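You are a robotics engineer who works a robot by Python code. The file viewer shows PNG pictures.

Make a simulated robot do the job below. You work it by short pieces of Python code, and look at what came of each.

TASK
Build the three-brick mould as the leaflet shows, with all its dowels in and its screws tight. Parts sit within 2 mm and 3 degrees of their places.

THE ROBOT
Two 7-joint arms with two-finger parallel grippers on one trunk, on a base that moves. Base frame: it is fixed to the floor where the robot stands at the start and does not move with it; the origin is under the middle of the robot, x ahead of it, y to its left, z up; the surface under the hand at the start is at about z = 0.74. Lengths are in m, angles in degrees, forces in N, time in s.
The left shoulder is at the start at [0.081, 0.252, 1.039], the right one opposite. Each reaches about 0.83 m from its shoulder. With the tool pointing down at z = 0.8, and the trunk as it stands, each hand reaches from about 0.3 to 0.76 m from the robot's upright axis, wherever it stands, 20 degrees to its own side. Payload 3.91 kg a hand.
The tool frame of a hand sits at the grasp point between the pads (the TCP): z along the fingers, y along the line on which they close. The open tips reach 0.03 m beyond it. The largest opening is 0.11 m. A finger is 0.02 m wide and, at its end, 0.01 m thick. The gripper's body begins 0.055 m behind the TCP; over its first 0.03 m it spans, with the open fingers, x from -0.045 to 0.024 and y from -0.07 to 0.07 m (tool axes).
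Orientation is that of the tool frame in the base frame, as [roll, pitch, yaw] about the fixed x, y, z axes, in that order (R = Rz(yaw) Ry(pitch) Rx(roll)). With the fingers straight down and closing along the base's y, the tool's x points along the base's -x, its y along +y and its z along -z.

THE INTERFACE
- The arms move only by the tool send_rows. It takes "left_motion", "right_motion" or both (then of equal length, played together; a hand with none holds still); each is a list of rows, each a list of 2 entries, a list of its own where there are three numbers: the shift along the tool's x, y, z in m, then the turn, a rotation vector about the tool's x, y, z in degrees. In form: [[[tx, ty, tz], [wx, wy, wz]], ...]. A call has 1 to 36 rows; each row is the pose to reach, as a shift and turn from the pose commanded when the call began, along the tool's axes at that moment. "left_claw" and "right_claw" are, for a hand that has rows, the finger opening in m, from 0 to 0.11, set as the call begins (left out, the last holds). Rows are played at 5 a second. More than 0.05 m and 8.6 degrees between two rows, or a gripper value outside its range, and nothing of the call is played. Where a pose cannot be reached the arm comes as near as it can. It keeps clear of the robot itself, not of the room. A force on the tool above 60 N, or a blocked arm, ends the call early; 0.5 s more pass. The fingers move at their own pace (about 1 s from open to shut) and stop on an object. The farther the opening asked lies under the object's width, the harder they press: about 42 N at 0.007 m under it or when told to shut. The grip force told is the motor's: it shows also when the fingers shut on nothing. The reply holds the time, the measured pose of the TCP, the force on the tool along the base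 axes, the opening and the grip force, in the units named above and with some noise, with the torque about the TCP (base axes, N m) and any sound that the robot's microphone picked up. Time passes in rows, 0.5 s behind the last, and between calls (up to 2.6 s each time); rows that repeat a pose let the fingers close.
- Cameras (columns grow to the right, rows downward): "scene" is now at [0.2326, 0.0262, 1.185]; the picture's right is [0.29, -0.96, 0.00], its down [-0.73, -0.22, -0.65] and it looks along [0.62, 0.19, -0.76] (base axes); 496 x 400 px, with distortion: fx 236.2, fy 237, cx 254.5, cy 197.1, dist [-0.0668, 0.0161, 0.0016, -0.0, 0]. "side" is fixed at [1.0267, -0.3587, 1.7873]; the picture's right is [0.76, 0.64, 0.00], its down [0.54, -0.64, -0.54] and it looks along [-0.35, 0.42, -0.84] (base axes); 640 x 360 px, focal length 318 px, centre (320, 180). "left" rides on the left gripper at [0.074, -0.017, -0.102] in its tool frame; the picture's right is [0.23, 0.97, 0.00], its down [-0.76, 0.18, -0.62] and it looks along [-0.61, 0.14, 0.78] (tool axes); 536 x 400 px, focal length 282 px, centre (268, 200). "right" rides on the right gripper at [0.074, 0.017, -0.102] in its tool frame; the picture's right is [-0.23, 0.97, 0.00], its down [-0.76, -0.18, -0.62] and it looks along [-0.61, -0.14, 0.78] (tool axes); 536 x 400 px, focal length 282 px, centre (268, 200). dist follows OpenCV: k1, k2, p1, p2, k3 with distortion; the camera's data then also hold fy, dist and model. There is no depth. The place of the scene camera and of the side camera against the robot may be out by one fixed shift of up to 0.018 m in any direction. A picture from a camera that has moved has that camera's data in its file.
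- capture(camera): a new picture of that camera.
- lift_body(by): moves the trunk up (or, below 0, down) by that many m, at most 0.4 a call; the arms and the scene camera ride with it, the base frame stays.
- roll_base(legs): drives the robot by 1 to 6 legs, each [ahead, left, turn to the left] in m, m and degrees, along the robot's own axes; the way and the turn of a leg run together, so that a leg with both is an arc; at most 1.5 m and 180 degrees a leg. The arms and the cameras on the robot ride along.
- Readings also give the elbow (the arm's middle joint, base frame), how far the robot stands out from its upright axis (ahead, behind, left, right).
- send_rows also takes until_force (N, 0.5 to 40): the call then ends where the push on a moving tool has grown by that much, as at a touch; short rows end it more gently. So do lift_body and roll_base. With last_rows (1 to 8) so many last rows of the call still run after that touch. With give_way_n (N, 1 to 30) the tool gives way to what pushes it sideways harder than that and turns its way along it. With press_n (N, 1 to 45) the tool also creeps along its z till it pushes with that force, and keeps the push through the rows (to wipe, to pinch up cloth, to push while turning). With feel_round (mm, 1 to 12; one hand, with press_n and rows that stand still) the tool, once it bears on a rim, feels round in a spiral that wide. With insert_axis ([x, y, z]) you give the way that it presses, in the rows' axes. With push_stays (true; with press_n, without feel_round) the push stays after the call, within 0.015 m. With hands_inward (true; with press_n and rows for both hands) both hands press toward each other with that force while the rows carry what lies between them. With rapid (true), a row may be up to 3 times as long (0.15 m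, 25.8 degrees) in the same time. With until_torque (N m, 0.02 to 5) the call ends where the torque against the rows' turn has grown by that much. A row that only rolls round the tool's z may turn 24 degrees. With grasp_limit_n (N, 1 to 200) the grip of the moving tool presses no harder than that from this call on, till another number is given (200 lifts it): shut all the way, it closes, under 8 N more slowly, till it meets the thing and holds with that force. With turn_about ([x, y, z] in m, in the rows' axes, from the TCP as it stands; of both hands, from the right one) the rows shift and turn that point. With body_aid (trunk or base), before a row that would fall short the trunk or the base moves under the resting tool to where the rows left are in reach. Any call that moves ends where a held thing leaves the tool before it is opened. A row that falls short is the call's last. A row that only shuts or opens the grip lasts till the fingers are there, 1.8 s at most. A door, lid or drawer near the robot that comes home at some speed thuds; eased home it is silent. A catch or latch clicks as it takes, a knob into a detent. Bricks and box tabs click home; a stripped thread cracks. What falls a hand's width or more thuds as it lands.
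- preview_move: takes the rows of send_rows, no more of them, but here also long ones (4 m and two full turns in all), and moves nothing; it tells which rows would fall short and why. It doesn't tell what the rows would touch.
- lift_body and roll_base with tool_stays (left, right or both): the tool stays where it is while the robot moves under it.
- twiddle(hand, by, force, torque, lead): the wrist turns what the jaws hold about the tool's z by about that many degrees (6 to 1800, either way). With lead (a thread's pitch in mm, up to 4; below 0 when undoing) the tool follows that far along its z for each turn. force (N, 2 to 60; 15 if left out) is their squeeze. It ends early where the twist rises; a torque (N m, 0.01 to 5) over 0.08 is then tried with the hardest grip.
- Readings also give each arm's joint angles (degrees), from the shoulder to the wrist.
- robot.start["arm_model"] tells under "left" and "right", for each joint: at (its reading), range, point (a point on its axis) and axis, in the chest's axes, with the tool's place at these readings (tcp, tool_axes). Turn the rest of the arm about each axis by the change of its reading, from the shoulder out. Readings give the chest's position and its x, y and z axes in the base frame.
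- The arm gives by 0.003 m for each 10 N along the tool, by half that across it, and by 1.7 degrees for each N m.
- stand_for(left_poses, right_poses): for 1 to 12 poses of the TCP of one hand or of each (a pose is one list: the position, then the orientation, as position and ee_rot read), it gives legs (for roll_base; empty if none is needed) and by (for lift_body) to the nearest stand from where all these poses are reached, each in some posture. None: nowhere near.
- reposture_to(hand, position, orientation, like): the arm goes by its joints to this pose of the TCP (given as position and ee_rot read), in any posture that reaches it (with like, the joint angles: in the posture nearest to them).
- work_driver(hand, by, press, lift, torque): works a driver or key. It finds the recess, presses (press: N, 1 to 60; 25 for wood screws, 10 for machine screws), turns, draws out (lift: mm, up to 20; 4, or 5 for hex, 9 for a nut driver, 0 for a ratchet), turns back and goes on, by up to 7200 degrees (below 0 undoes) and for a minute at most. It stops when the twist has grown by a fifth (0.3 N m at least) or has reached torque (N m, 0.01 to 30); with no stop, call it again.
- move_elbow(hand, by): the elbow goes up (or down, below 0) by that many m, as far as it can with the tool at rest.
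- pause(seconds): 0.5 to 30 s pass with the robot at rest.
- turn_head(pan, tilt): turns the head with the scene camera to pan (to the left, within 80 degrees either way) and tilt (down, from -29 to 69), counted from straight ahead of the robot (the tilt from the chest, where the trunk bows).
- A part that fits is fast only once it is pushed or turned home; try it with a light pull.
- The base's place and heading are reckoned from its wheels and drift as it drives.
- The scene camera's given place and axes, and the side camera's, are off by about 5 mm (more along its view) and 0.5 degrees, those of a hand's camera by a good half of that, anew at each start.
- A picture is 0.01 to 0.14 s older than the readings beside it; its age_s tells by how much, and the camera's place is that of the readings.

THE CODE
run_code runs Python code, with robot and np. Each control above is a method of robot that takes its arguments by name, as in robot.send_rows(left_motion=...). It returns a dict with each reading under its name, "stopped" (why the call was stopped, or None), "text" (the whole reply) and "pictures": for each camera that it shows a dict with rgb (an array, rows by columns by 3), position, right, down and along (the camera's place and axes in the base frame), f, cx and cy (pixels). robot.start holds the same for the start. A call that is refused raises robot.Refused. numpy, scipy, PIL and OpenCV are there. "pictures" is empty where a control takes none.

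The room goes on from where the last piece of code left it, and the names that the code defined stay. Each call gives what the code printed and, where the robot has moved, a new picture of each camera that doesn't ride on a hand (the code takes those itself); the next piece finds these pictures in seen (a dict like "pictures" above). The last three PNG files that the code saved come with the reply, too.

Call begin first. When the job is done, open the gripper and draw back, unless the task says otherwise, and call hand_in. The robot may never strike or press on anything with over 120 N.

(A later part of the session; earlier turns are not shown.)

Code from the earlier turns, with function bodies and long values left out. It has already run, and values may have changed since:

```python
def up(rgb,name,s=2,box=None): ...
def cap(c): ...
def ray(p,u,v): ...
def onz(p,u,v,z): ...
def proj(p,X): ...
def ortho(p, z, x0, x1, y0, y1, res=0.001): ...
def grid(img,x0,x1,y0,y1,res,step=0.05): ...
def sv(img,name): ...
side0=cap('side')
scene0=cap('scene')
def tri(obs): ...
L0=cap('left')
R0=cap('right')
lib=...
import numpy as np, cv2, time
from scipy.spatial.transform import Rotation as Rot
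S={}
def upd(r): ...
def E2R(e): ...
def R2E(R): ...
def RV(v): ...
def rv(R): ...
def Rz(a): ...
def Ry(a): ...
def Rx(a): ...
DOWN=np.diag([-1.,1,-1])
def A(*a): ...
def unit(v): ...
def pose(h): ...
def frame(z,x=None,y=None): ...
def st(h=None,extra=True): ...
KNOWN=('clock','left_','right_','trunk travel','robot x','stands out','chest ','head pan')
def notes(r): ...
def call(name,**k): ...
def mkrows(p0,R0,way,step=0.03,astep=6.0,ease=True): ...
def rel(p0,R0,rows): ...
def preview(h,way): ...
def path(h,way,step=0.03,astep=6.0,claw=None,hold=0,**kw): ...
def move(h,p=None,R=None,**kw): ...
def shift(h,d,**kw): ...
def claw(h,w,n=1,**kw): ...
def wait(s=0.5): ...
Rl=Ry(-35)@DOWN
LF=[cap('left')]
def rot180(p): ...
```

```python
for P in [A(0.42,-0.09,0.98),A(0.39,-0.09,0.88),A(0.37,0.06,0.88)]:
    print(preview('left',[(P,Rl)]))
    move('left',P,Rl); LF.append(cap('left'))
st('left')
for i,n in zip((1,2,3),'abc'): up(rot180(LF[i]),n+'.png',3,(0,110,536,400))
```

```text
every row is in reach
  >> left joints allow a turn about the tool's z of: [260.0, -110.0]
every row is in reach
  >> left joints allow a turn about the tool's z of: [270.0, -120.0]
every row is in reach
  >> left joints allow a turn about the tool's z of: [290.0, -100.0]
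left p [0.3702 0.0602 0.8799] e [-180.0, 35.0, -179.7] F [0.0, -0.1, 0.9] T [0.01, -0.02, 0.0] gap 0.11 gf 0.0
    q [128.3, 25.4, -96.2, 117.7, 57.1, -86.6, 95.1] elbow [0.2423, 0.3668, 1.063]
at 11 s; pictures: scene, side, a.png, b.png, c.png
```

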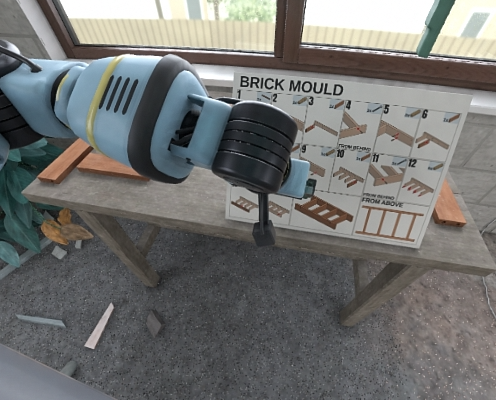

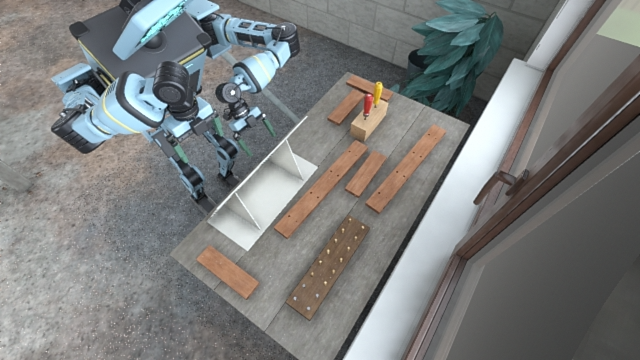

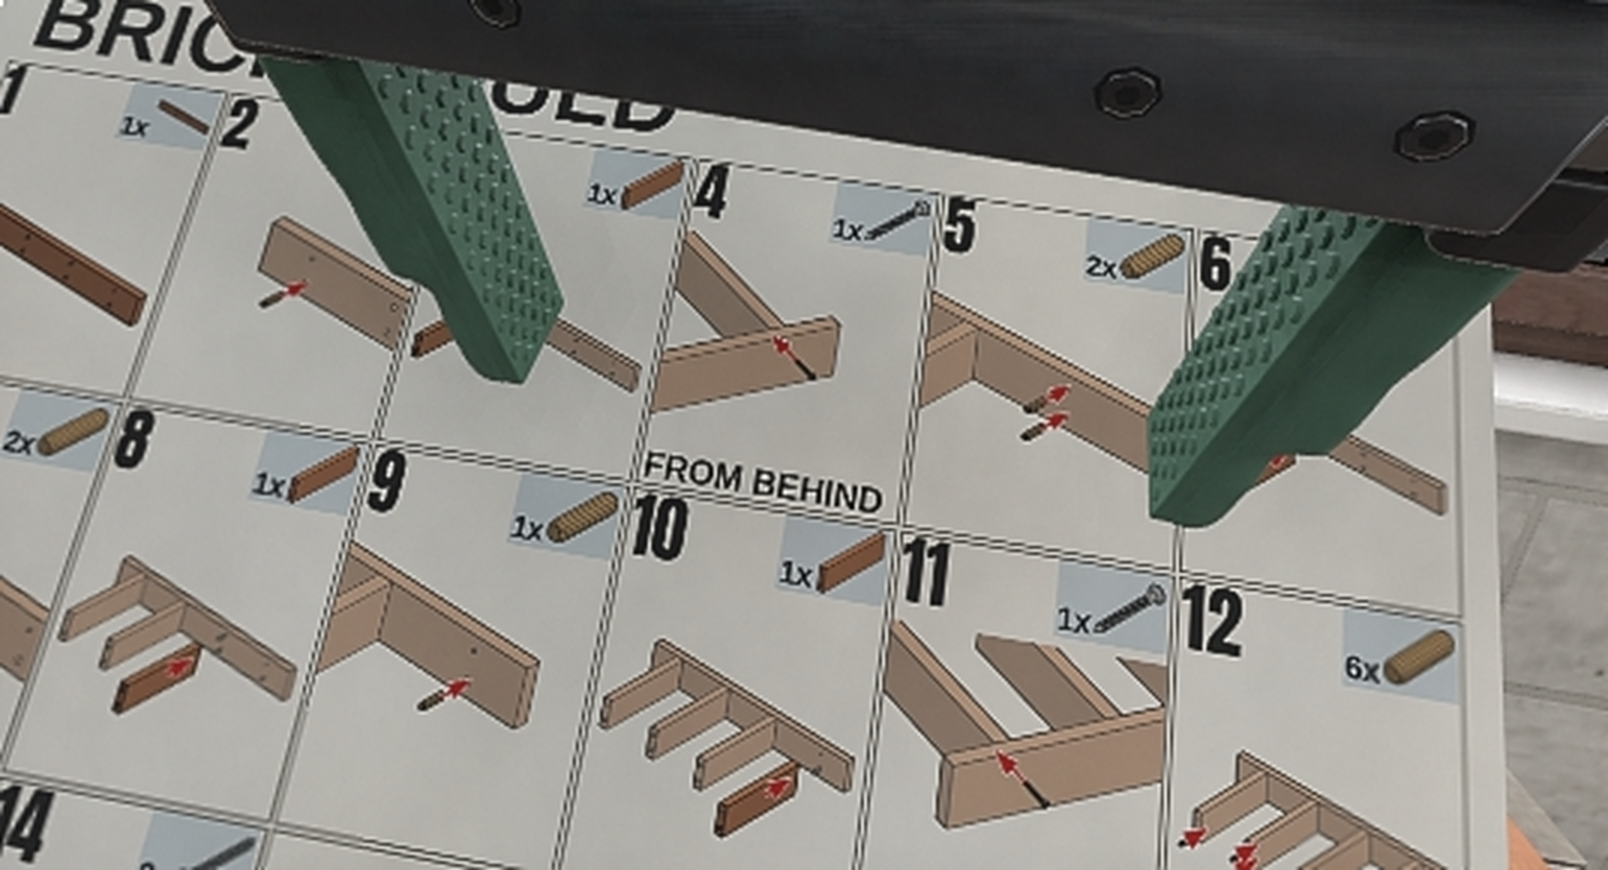

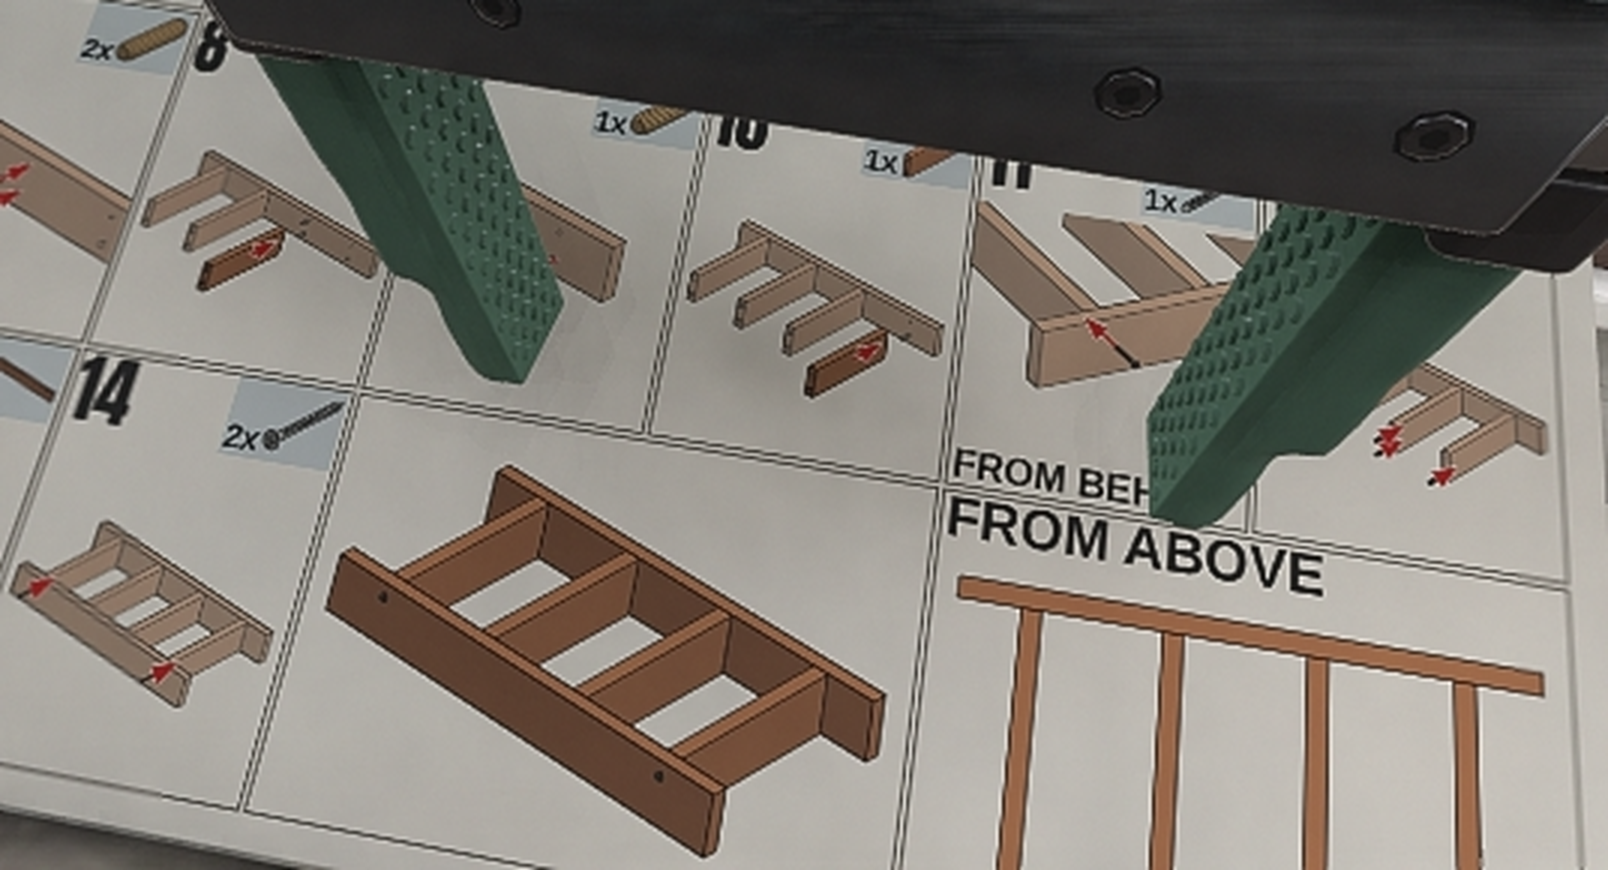

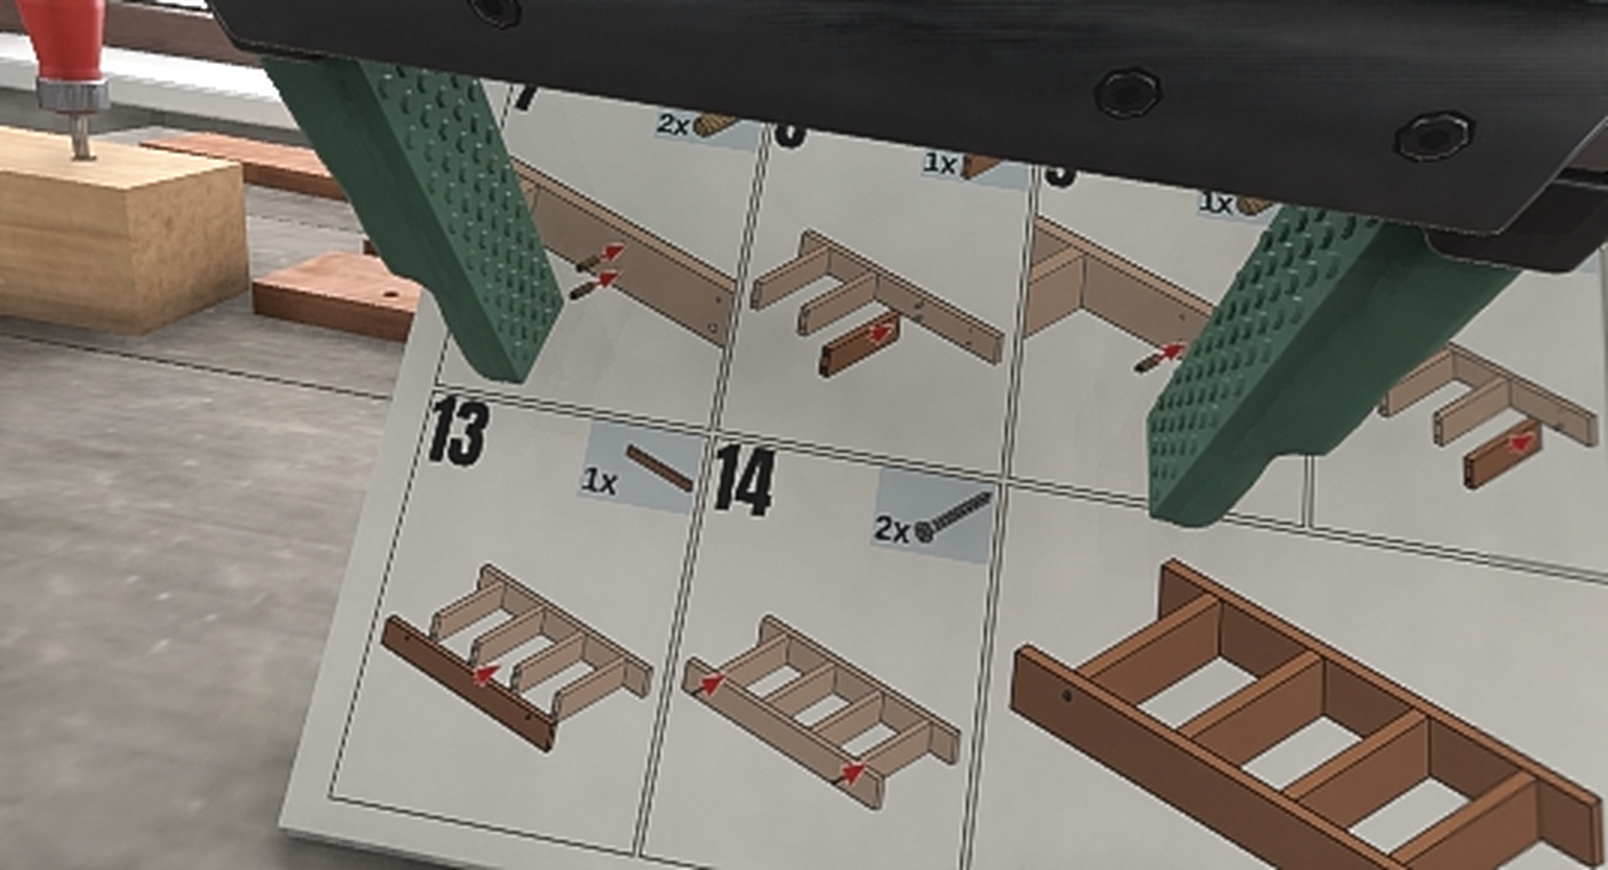

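```python
lib2 = r'''
AM=robot.start['arm_model']
def chest(): return np.array(S['chest position'],float),np.array(S['chest axes'],float).T
def fk(h,q,ch=None):
    m=AM[h]; cp,cR=chest() if ch is None else ch
    R=np.eye(3);t=np.zeros(3);pts=[];axs=[]
    for i in range(7):
        p=np.array(m['point'][i]);a=np.array(m['axis'][i]);a=a/np.linalg.norm(a)
        pts.append(cp+cR@(R@p+t));axs.append(cR@R@a)
        th=np.radians(q[i]-m['at'][i]);K=np.array([[0,-a[2],a[1]],[a[2],0,-a[0]],[-a[1],a[0],0]])
        Ri=np.eye(3)+np.sin(th)*K+(1-np.cos(th))*K@K
        t=R@(p-Ri@p)+t;R=R@Ri
    return cp+cR@(R@np.array(m['tcp'])+t), cR@R@np.array(m['tool_axes']).T, np.array(pts),np.array(axs)
def ik(h,p,R,q0,ch=None,it=80,margin=2.0):
    rg=np.array(AM[h]['range']);q=np.array(q0,float)
    for k in range(it):
        tp,tR,pts,axs=fk(h,q,ch)
        M=R@tR.T; w=Rot.from_matrix(M).as_rotvec()
        e=np.r_[p-tp,0.25*w]
        if np.linalg.norm(e)<2e-4: return q,True
        J=np.vstack([np.cross(axs,tp-pts).T,0.25*axs.T])
        for _ in range(3):
            dq=np.degrees(J.T@np.linalg.solve(J@J.T+1e-4*np.eye(6),e))
            bad=((q<=rg[:,0]+margin+1e-6)&(dq<0))|((q>=rg[:,1]-margin-1e-6)&(dq>0))
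            if not bad.any(): break
            J[:,bad]=0
        m=np.abs(dq).max()
        if m>15: dq*=15/m
        q=np.clip(q+dq,rg[:,0]+margin,rg[:,1]-margin)
    return q,False
def Q(h): return np.array(S[h+'_joint angles'],float)
'''
open('lib2.py','w').write(lib2); exec(lib2)
for h in('left','right'):
    tp,tR,pts,axs=fk(h,Q(h)); p,R=pose(h); print(h,tp-p,rv(tR@R.T)); print(pts)
path('left',[(A(0.30,0.15,0.98),Rl),(A(0.30,0.22,1.05),Ry(-15)@DOWN)])
for i in range(2):
    call('lift_body',by=0.1); print(S['chest position'],S['chest axes'],S['trunk travel left (down, up)'],S['stands out'])
st()
up(cap('side')['rgb'],'a.png',3,(0,0,400,300))
```

```text
left [ 0.0014 -0.0001  0.0001] [-0.0208  0.1514 -0.1584]
[[-0.0688  0.1816  1.0419]
 [-0.0686  0.2516  1.042 ]
 [ 0.0214  0.2942  1.0496]
 [ 0.2442  0.3667  1.0653]
 [ 0.2706  0.2676  1.0566]
 [ 0.2629  0.0599  1.0359]
 [ 0.2944  0.0599  0.9908]]
right [0.0009 0.0009 0.0015] [ 0.0375 -0.109   0.0432]
[[-0.0696 -0.1824  1.0418]
 [-0.0698 -0.2524  1.0418]
 [ 0.0161 -0.288   1.0784]
 [ 0.224  -0.3431  1.1725]
 [ 0.3032 -0.2984  1.2205]
 [ 0.429  -0.1573  1.3094]
 [ 0.429  -0.1572  1.2545]]
  >> left joints allow a turn about the tool's z of: [240.0, -100.0]
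[-0.1058, 0.0001, 1.1493] [[0.8965, -0.002, -0.443], [0.0022, 1.0, 0.0], [0.443, -0.001, 0.8965]] [-0.403, 0.111] [0.633, 0.289, 0.546, 0.4]
[-0.1537, -0.0011, 1.2537] [[0.9848, -0.0022, -0.1735], [0.0023, 1.0, -0.0001], [0.1735, -0.0003, 0.9848]] [-0.503, 0.011] [0.634, 0.28, 0.529, 0.333]
left p [0.3035 0.2198 1.2487] e [179.9, 14.3, 179.5] F [-0.9, -0.2, 0.2] T [-0.03, 0.01, -0.01] gap 0.11 gf 0.0
    q [100.3, 41.0, -57.4, 106.1, 85.7, -115.1, 60.7] elbow [0.1319, 0.4488, 1.2659]
right p [ 0.4305 -0.1565  1.3144] e [179.9, -0.3, 179.8] F [0.7, 0.2, 0.6] T [0.0, 0.01, 0.0] gap 0.11 gf 0.1
    q [122.1, 7.1, -82.6, 33.4, -85.5, 114.0, -151.2] elbow [0.1707, -0.2652, 1.3798]
at 17 s; pictures: scene, side, a.png
```

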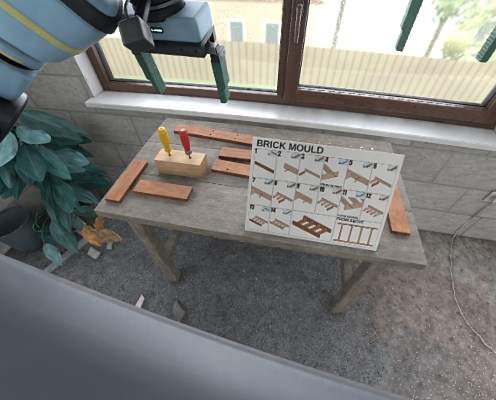

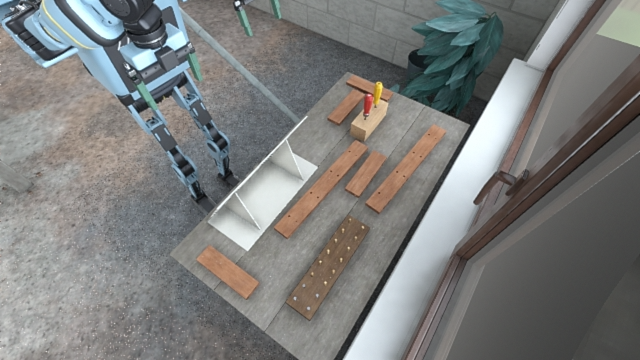

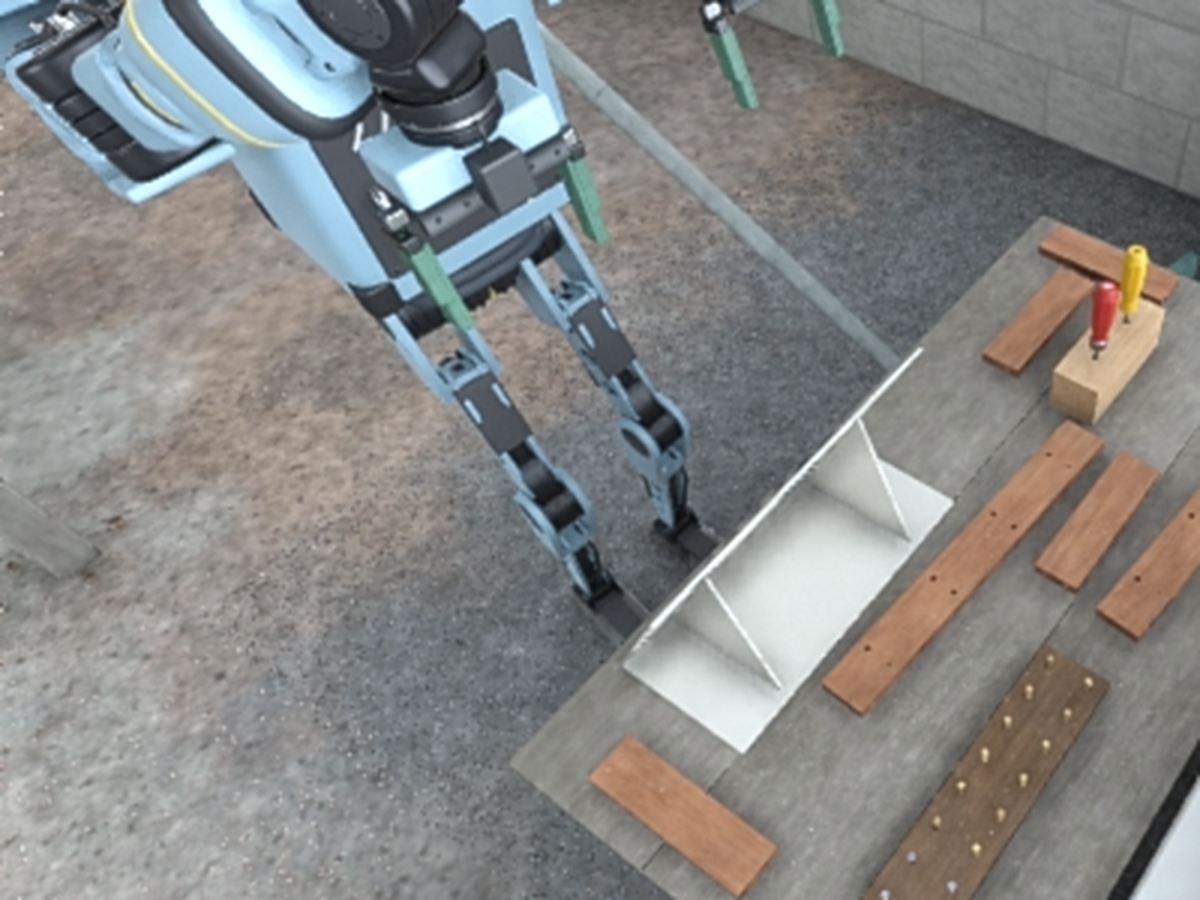

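```python
def base(): return np.array(S['robot x, y, heading'],float)
def goto(x,y,hd,**kw):
    b=base(); d=Rz(-b[2])@A(x-b[0],y-b[1],0)
    legs=[]
    if np.hypot(d[0],d[1])>0.002: legs.append([float(d[0]),float(d[1]),0])
    if abs(hd-b[2])>0.3: legs.append([0,0,float(hd-b[2])])
    if not legs: return
    r=call('roll_base',legs=legs,**kw)
    if r['stopped']: print('STOP',r['stopped'])
    return r
print(preview('right',[(A(0.30,-0.20,1.2),DOWN)]),preview('left',[(A(0.30,0.20,1.2),DOWN)]))
move('right',A(0.30,-0.20,1.2),DOWN); move('left',A(0.30,0.20,1.2),DOWN)
call('lift_body',by=-0.08)
st()
goto(-0.08,0.42,5.8)
call('turn_head',pan=0,tilt=45)
st(); print(base(),S['chest position'],S['stands out'])
Lp=cap('left');Rp=cap('right')
up(rot180(Lp),'a.png',2);up(rot180(Rp),'b.png',2)
```

```text
every row is in reach every row is in reach
  >> right joints allow a turn about the tool's z of: [310.0, -50.0]
  >> left joints allow a turn about the tool's z of: [230.0, -110.0]
left p [0.2981 0.2003 1.1199] e [179.9, 0.2, -180.0] F [0.7, 0.4, 0.8] T [0.03, -0.01, -0.03] gap 0.11 gf 0.1
    q [113.7, 41.1, -63.5, 109.0, 98.7, -114.9, 69.9] elbow [0.177, 0.4491, 1.1785]
right p [ 0.2987 -0.2008  1.1246] e [179.9, 0.4, 179.8] F [0.7, 0.0, 0.1] T [-0.02, 0.01, 0.01] gap 0.11 gf 0.0
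    q [114.6, 40.8, -63.8, 108.5, -80.7, 114.8, -110.2] elbow [0.1722, -0.4508, 1.1798]
left p [0.3481 0.6678 1.1185] e [179.9, 0.0, -174.5] F [0.7, 0.0, 0.2] T [0.0, -0.01, 0.01] gap 0.11 gf 0.0
    q [113.7, 41.0, -63.5, 108.9, 98.7, -114.9, 69.9] elbow [0.2035, 0.9061, 1.1766]
right p [0.3862 0.2691 1.1228] e [179.9, 0.2, -174.6] F [-0.1, 0.8, 0.6] T [0.04, 0.01, 0.0] gap 0.11 gf 0.0
    q [114.5, 40.8, -63.9, 108.5, -80.7, 114.7, -110.2] elbow [0.2878, 0.0101, 1.1771]
[-0.0795  0.4224  5.4   ] [-0.042, 0.4287, 1.172] [0.497, 0.28, 0.525, 0.525]
at 28 s; pictures: scene, side, a.png, b.png
```

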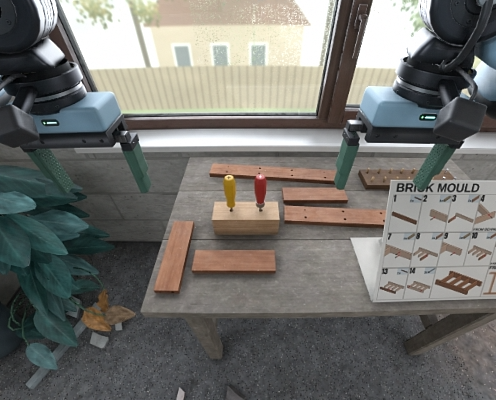

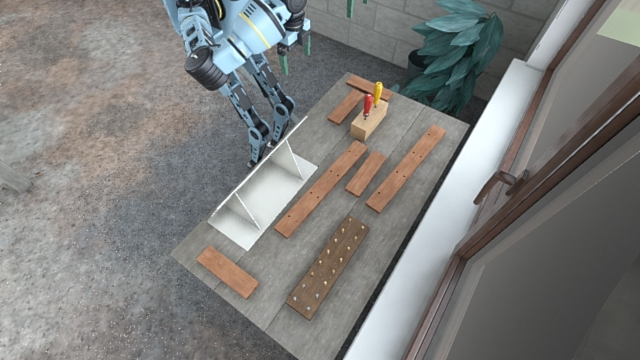

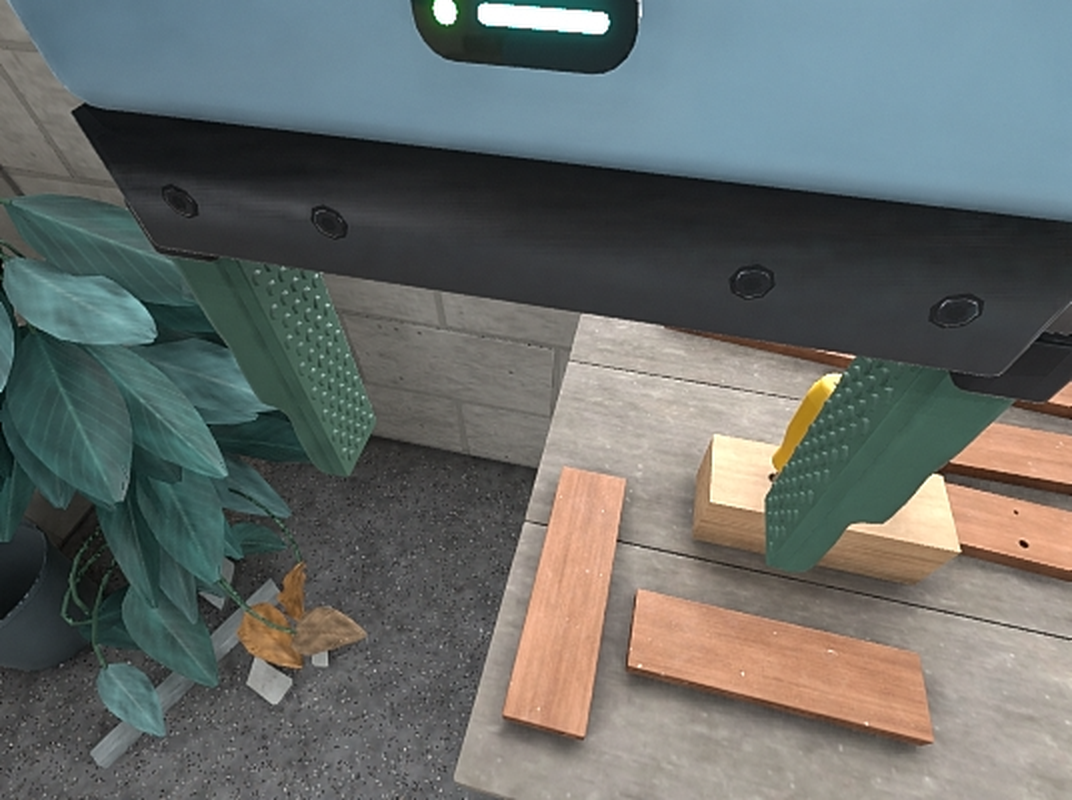

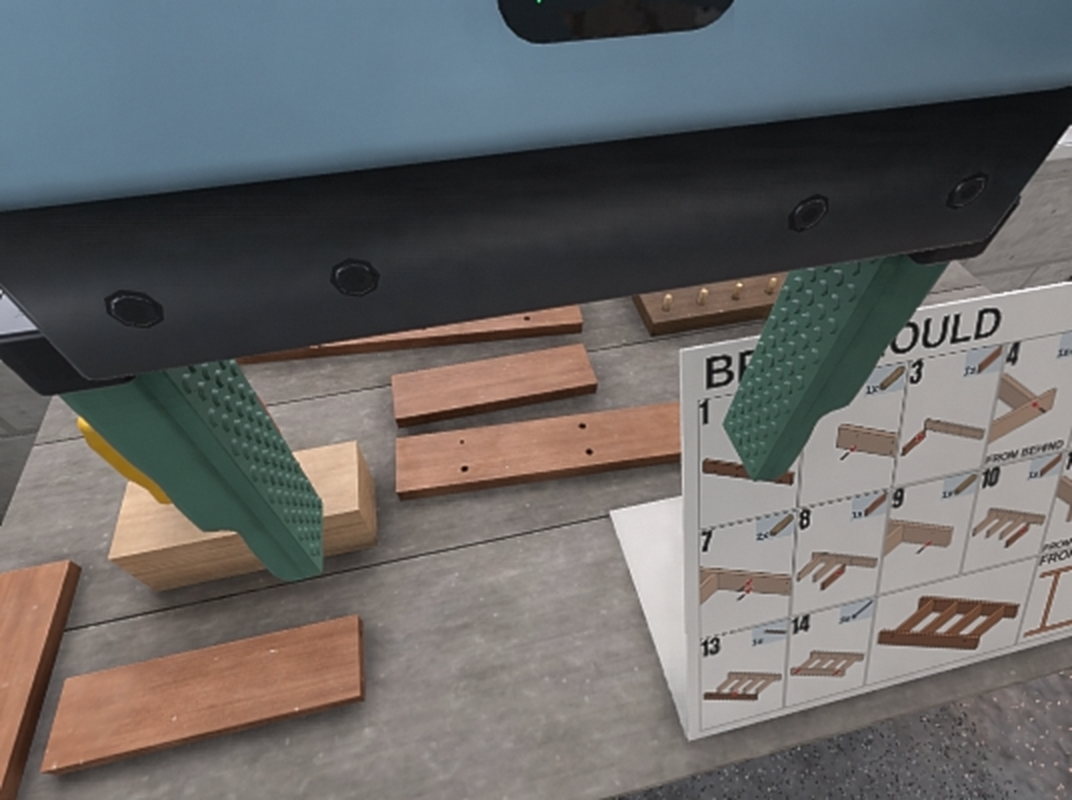

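```python
lib3 = r'''
from scipy.spatial import ConvexHull
WF={'R':Rz(-5.8),'t':np.zeros(3)}     # world = R @ base + t
def toW(p): return WF['R']@np.array(p,float)+WF['t']
def toB(p): return WF['R'].T@(np.array(p,float)-WF['t'])
def pose(h): return toW(S[h+'_position']),WF['R']@E2R(S[h+'_ee_rot'])
def chest(): return toW(S['chest position']),WF['R']@np.array(S['chest axes'],float).T
def base():
    b=np.array(S['robot x, y, heading'],float); p=toW([b[0],b[1],0]); return A(p[0],p[1],b[2]+rv(WF['R'])[2])
def force(h,mean=True):
    k=h+'_mean force'
    return WF['R']@np.array(S[k] if (mean and k+':' in S['text']) else S[h+'_force'],float)
def torque(h): return WF['R']@np.array(S[h+'_torque'],float)
def st(h=None,extra=True):
    for k in ([h] if h else ['left','right']):
        p,R=pose(k)
        print(k,'p',p,'z',R[:,2].round(3),'y',R[:,1].round(3),'F',force(k).round(1),'T',torque(k).round(2),'gap',S[k+'_finger_gap'],'gf',S[k+'_grip_force'])
        if extra: print('    q',S[k+'_joint angles'],'elbow',toW(S[k+'_elbow']).round(3))
    if S.get('stopped'): print('STOPPED:',S['stopped'])
CAL={}   # camera -> (dt in camera axes, rotvec deg in camera axes)
def applycal(p):
    c=p['cam']; C=np.stack(p['raw'][1:],1); o=p['raw'][0]
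    U,_,Vt=np.linalg.svd(C); C=U@Vt
    if c in CAL:
        o=o+C@CAL[c][:3]; C=C@RV(CAL[c][3:6])
    p['position']=o; p['right'],p['down'],p['along']=C[:,0],C[:,1],C[:,2]; p['C']=C
    return p
def cap(c,n=1):
    ps=[robot.capture(camera=c)['pictures'][c] for i in range(n)]
    p=dict(ps[0]); p['cam']=c
    if n>1: p['rgb']=np.mean([q['rgb'] for q in ps],0).round().astype(np.uint8)
    m=lambda k: np.mean([q[k] for q in ps],0)
    Rw,tw=(Rz(-5.8),np.zeros(3)) if c=='side' else (WF['R'],WF['t'])
    p['raw']=[Rw@m('position')+tw,Rw@m('right'),Rw@m('down'),Rw@m('along')]
    if c in('left','right'): p['tcp']=pose(c)
    return applycal(p)
def boxpts(x0,x1,y0,y1,z0,z1,d=0.012):
    g=[np.linspace(a,b,max(2,int(np.ceil((b-a)/d))+1)) for a,b in((x0,x1),(y0,y1),(z0,z1))]
    P=np.stack(np.meshgrid(*g,indexing='ij'),-1); m=np.ones(P.shape[:3],bool); m[1:-1,1:-1,1:-1]=False
    return P[m]
def handpts(h,gap):
    s=-1 if h=='left' else 1; g=gap/2
    parts={'fing':np.vstack([boxpts(-.01,.01,g,g+.01,0.005,.03),boxpts(-.01,.01,-g-.01,-g,0.005,.03),boxpts(-.01,.01,g,g+.016,-.055,0.005),boxpts(-.01,.01,-g-.016,-g,-.055,0.005)]),
     'body':boxpts(-.045,.026,-.072,.072,-.125,-.055),
     'cam':np.vstack([boxpts(.052,.098,s*.017-.022,s*.017+.022,-.135,-.085),boxpts(.03,.07,-.015,.015,-.15,-.12)])}
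    return parts
OBS={}
def addhull(n,P): OBS[n]=ConvexHull(np.array(P,float)).equations
def addbox(n,x0,x1,y0,y1,z0,z1): addhull(n,[(x,y,z) for x in(x0,x1) for y in(y0,y1) for z in(z0,z1)])
def sdist(eq,P): return (P@eq[:,:3].T+eq[:,3]).max(1)
def armspheres(pts,tp,tR):
    L=[]
    for a,b,r,n in((pts[1],pts[3],0.06,8),(pts[3],pts[5],0.062,8),(pts[5],tp-tR[:,2]*0.13,0.052,3)):
        for t in np.linspace(0,1,n): L.append(np.r_[a+(b-a)*t,r])
    return np.array(L)
def check(h,way,gap=None,ign=(),held=None,q0=None,start=None,verbose=True,ch=None):
    p0,R0=pose(h) if start is None else start; rows=mkrows(p0,R0,way,0.015,4); q=Q(h) if q0 is None else np.array(q0,float)
    hp=handpts(h,S[h+'_finger_gap'] if gap is None else gap)
    if held is not None: hp['held']=held
    best={};fail=0
    for p,R in rows:
        q,ok=ik(h,p,R,q,ch=ch,margin=0.0); fail+=not ok
        tp,tR,pts,axs=fk(h,q,ch); sp=armspheres(pts,p,R)
        for n,eq in OBS.items():
            if n in ign: continue
            for k,P in hp.items():
                d=sdist(eq,P@R.T+p).min(); best[(n,k)]=min(best.get((n,k),9),d)
            d=(sdist(eq,sp[:,:3])-sp[:,3]).min(); best[(n,'arm')]=min(best.get((n,'arm'),9),d)
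    o=sorted(best.items(),key=lambda kv:kv[1])
    if verbose: print('  check',h,'ikfail',fail,'q',q.round(0),[(k[0]+'/'+k[1],round(float(v),3)) for k,v in o[:4]])
    return o[0][1],fail,q
'''
open('lib3.py','w').write(lib3); exec(lib3)
addbox('table',0.351,0.985,-0.437,0.716,0.68,0.74)
addhull('leaflet',[(x,y,z) for y in(-0.305,0.15) for x,z in((0.372,0.74),(0.575,0.74),(0.515,1.022),(0.53,1.022))])
addbox('block',0.565,0.655,0.355,0.565,0.74,0.815)
addbox('drivers',0.59,0.64,0.39,0.53,0.74,0.95)
addbox('sill',0.99,1.3,-1,1.2,0.0,0.86); addbox('window',1.09,1.3,-1,1.2,0.0,2)
st()
for i in range(4):
    p=cap('left'); print(p['raw'])
for i in range(4):
    wait(); print(S['left_position'],S['left_ee_rot'],cap('left')['raw'][0],cap('left')['raw'][3])
sc=cap('scene',3)
B=(0.30,1.0,-0.1,0.8)
sv(grid(ortho(sc,0.757,*B,0.001),*B,0.001,0.1),'a.png')
```

```text
left p [0.4138 0.6292 1.1185] z [ 0.     0.002 -1.   ] y [0.005 1.    0.002] F [ 0.7 -0.1  0.2] T [-0.   -0.01  0.01] gap 0.11 gf 0.0
    q [113.7, 41.0, -63.5, 108.9, 98.7, -114.9, 69.9] elbow [0.294 0.881 1.177]
right p [0.4114 0.2287 1.1228] z [ 0.004  0.002 -1.   ] y [0.007 1.    0.002] F [-0.   0.8  0.6] T [0.04 0.01 0.  ] gap 0.11 gf 0.0
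    q [114.5, 40.8, -63.9, 108.5, -80.7, 114.7, -110.2] elbow [ 0.287 -0.019  1.177]
[array([0.3412, 0.6107, 1.2229]), array([-0.2231,  0.9748,  0.0016]), array([0.7622, 0.1735, 0.6237]), array([ 0.6077,  0.1404, -0.7817])]
[array([0.3412, 0.6107, 1.2229]), array([-0.2231,  0.9748,  0.0016]), array([0.7622, 0.1735, 0.6237]), array([ 0.6077,  0.1404, -0.7817])]
[array([0.3412, 0.6107, 1.2229]), array([-0.2231,  0.9748,  0.0016]), array([0.7622, 0.1735, 0.6237]), array([ 0.6077,  0.1404, -0.7817])]
[array([0.3412, 0.6107, 1.2229]), array([-0.2231,  0.9748,  0.0016]), array([0.7622, 0.1735, 0.6237]), array([ 0.6077,  0.1404, -0.7817])]
[0.3481, 0.6678, 1.1185] [179.9, 0.0, -174.5] [0.3412 0.6107 1.2229] [ 0.6076  0.1404 -0.7818]
[0.3481, 0.6678, 1.1185] [179.9, 0.0, -174.5] [0.3412 0.6107 1.2229] [ 0.6076  0.1404 -0.7818]
[0.3481, 0.6678, 1.1185] [179.9, 0.0, -174.5] [0.3412 0.6107 1.2229] [ 0.6077  0.1404 -0.7817]
[0.3481, 0.6678, 1.1185] [179.9, 0.0, -174.5] [0.3412 0.6107 1.2229] [ 0.6076  0.1404 -0.7818]
at 30 s; pictures: scene, side, a.png
```

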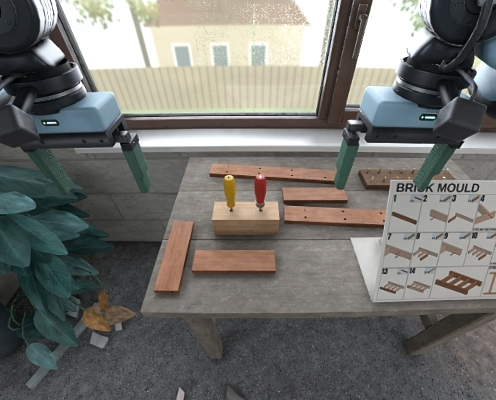

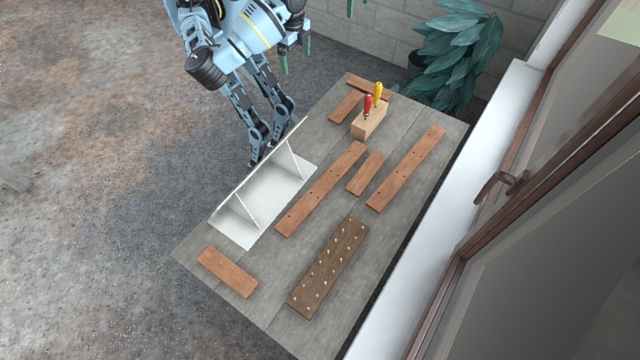

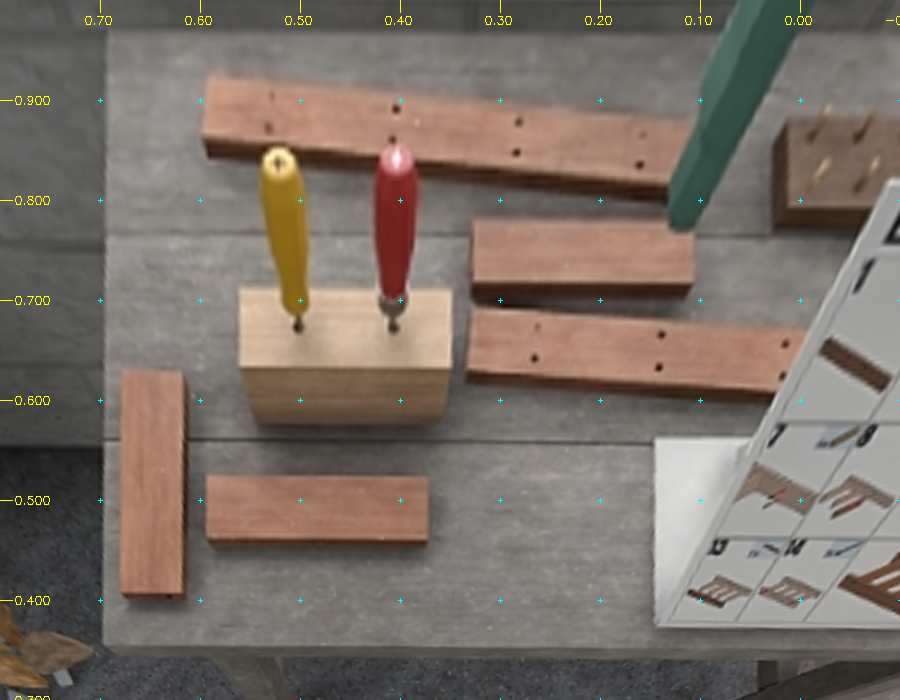

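```python
CAMT={'left':A(0.074,-0.017,-0.102),'right':A(0.074,0.017,-0.102)}
def viewpose(h,T,R,dist,ang=22):
    s=1 if h=='left' else -1
    d=unit([-np.sin(np.radians(ang)),0.12*s,np.cos(np.radians(ang))])
    return np.array(T)-R@(CAMT[h]+d*dist),R
def ori(yaw=0,pitch=0,roll=0): # pitch>0: fingers lean to point forward(+X); roll>0: fingers point to +Y
    return Rx(roll)@Ry(-pitch)@Rz(yaw)@DOWN
addbox('pA',0.455,0.53,0.37,0.60,0.74,0.76); addbox('pB',0.40,0.635,0.61,0.685,0.74,0.76)
T=A(0.47,0.52,0.75)
VL=[viewpose('left',T,ori(*o),d) for o,d in [((0,0,0),0.32),((0,0,0),0.24),((0,25,0),0.26),((-40,0,0),0.26),((-80,0,0),0.26),((-80,0,-20),0.26),((0,0,-30),0.26),((40,0,0),0.26),((80,0,0),0.26),((0,0,20),0.26),((0,-15,0),0.24)]]
q=Q('left');s=pose('left')
for v in VL:
    print(v[0]); _,_,q=check('left',[v],q0=q,start=s); s=v
```

```text
[0.425  0.4989 0.9426]
  check left ikfail 0 q [ 99.  24. -77. 103.  78. -99.  77.] [('drivers/arm', 0.113), ('drivers/body', 0.12), ('block/fing', 0.13), ('pA/fing', 0.153)]
[0.4547 0.5084 0.8689]
  check left ikfail 0 q [ 94.  24. -81.  95.  72. -92.  70.] [('drivers/arm', 0.073), ('pA/fing', 0.079), ('pB/fing', 0.079), ('drivers/body', 0.09)]
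[0.3914 0.506  0.8649]
  check left ikfail 0 q [ 91.  29. -91. 122.  42. -92.  93.] [('pA/fing', 0.073), ('pB/fing', 0.073), ('table/fing', 0.093), ('drivers/arm', 0.094)]
[0.4436 0.5239 0.8874]
  check left ikfail 0 q [101.  28. -88. 100.  78. -88.  33.] [('drivers/body', 0.066), ('block/fing', 0.068), ('pA/fing', 0.074), ('pB/fing', 0.076)]
[0.4523 0.5399 0.8874]
  check left ikfail 0 q [103.  30. -90.  99.  79. -86. -10.] [('block/fing', 0.047), ('drivers/body', 0.057), ('drivers/fing', 0.066), ('drivers/arm', 0.076)]
[0.4523 0.5857 0.8723]
  check left ikfail 0 q [ 94.  45. -84. 103.  86. -69. -24.] [('block/fing', 0.045), ('drivers/body', 0.059), ('drivers/fing', 0.066), ('drivers/arm', 0.076)]
[0.4473 0.5766 0.8759]
  check left ikfail 0 q [ 90.  48. -80. 104.  92. -62.  50.] [('block/fing', 0.045), ('drivers/body', 0.055), ('pA/fing', 0.057), ('pB/fing', 0.057)]
[0.4616 0.4947 0.8874]
  check left ikfail 0 q [102.  22. -89.  93.  79. -87. 111.] [('drivers/body', 0.048), ('block/fing', 0.054), ('pA/fing', 0.06), ('pB/fing', 0.06)]
[0.4798 0.4952 0.8874]
  check left ikfail 0 q [101.  20. -86.  88.  77. -89. 148.] [('drivers/body', 0.031), ('drivers/fing', 0.039), ('block/fing', 0.042), ('drivers/arm', 0.058)]
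[0.4473 0.4599 0.8743]
  check left ikfail 0 q [106.   6. -98.  81.  79. -99.  77.] [('drivers/body', 0.029), ('block/fing', 0.035), ('drivers/fing', 0.04), ('drivers/arm', 0.055)]
[0.486  0.5084 0.8688]
  check left ikfail 0 q [101.  16. -89.  72.  91. -92.  56.] [('drivers/arm', 0.018), ('drivers/body', 0.028), ('pA/fing', 0.065), ('block/fing', 0.067)]
at 30 s; pictures: none, as the robot has not moved
```

```python
T=A(0.45,0.52,0.75)
VL=[viewpose('left',T,ori(*o),d) for o,d in [((0,0,0),0.32),((0,0,0),0.24),((0,25,0),0.26),((-40,0,0),0.26),((-80,0,0),0.26),((-80,0,-20),0.26),((0,0,-30),0.26),((40,0,0),0.26),((80,0,0),0.26),((0,0,20),0.26),((0,-10,0),0.24)]]
CL=[]
for v in VL:
    r=move('left',*v); wait(0.5)
    if r['stopped']: break
    CL.append(cap('left',3)); p,R=pose('left'); print((p-v[0])*1000,rv(R@v[1].T).round(2),S['chest position'])
st('left')
def sheet(ims,cols,name,s=1):
    h,w=ims[0].shape[:2]; rows=-(-len(ims)//cols); o=np.zeros((rows*h,cols*w,3),np.uint8)
    for i,m in enumerate(ims): o[i//cols*h:(i//cols+1)*h,i%cols*w:(i%cols+1)*w]=m
    up(o,name,s)
sheet([rot180(p) for p in CL],3,'a.png')
```

```text
>> left joints allow a turn about the tool's z of: [250.0, -90.0]
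[0.9794 0.659  0.9146] [ 0.1 -0.  -0.3] [-0.0413, 0.4299, 1.1699]
  >> left joints allow a turn about the tool's z of: [250.0, -100.0]
[ 1.3375 -0.3722 -0.239 ] [0.2 0.1 0.1] [-0.0415, 0.4291, 1.1732]
  >> left joints allow a turn about the tool's z of: [310.0, -150.0]
[-1.749  -1.9952  0.5131] [-0.18 -0.1   0.02] [-0.042, 0.4279, 1.1736]
  >> left joints allow a turn about the tool's z of: [210.0, -130.0]
[-1.6327  1.8604 -0.2506] [-0.06 -0.08  0.2 ] [-0.0408, 0.4293, 1.1707]
  >> left joints allow a turn about the tool's z of: [160.0, -180.0]
[ 0.7245 -0.63   -0.9506] [-0.23  0.16  0.4 ] [-0.0408, 0.4293, 1.1706]
  >> left joints allow a turn about the tool's z of: [150.0, -190.0]
[1.7425 0.2312 1.0497] [ 0.22 -0.17 -0.16] [-0.0406, 0.4289, 1.1733]
  >> left joints allow a turn about the tool's z of: [220.0, -120.0]
[ 0.3557 -0.0357 -0.538 ] [ 0.1  0.1 -0.2] [-0.0417, 0.4288, 1.1722]
  >> left joints allow a turn about the tool's z of: [280.0, -50.0]
[ 0.567  -0.954   1.0494] [-0.29 -0.12 -0.1 ] [-0.0417, 0.4287, 1.1723]
  >> left joints allow a turn about the tool's z of: [320.0, -20.0]
[-1.1219  1.0722 -1.5506] [0.02 0.1  0.1 ] [-0.0418, 0.4288, 1.1727]
  >> left joints allow a turn about the tool's z of: [250.0, -90.0]
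[ 1.2766 -0.949   1.0133] [ 0.  -0.2  0.1] [-0.0413, 0.4291, 1.1735]
  >> left joints allow a turn about the tool's z of: [230.0, -110.0]
[-1.5056  1.1121  1.5171] [0.2  0.   0.07] [-0.0417, 0.428, 1.1723]
left p [0.4541 0.5095 0.8713] z [-0.174  0.003 -0.985] y [-0.001  1.     0.003] F [ 0.1  0.  -0.5] T [ 0.03 -0.02 -0.03] gap 0.11 gf 0.0
    q [107.1, 21.2, -98.2, 86.4, 93.2, -83.2, 65.3] elbow [0.34  0.775 1.12 ]
at 56 s; pictures: scene, side, a.png
```

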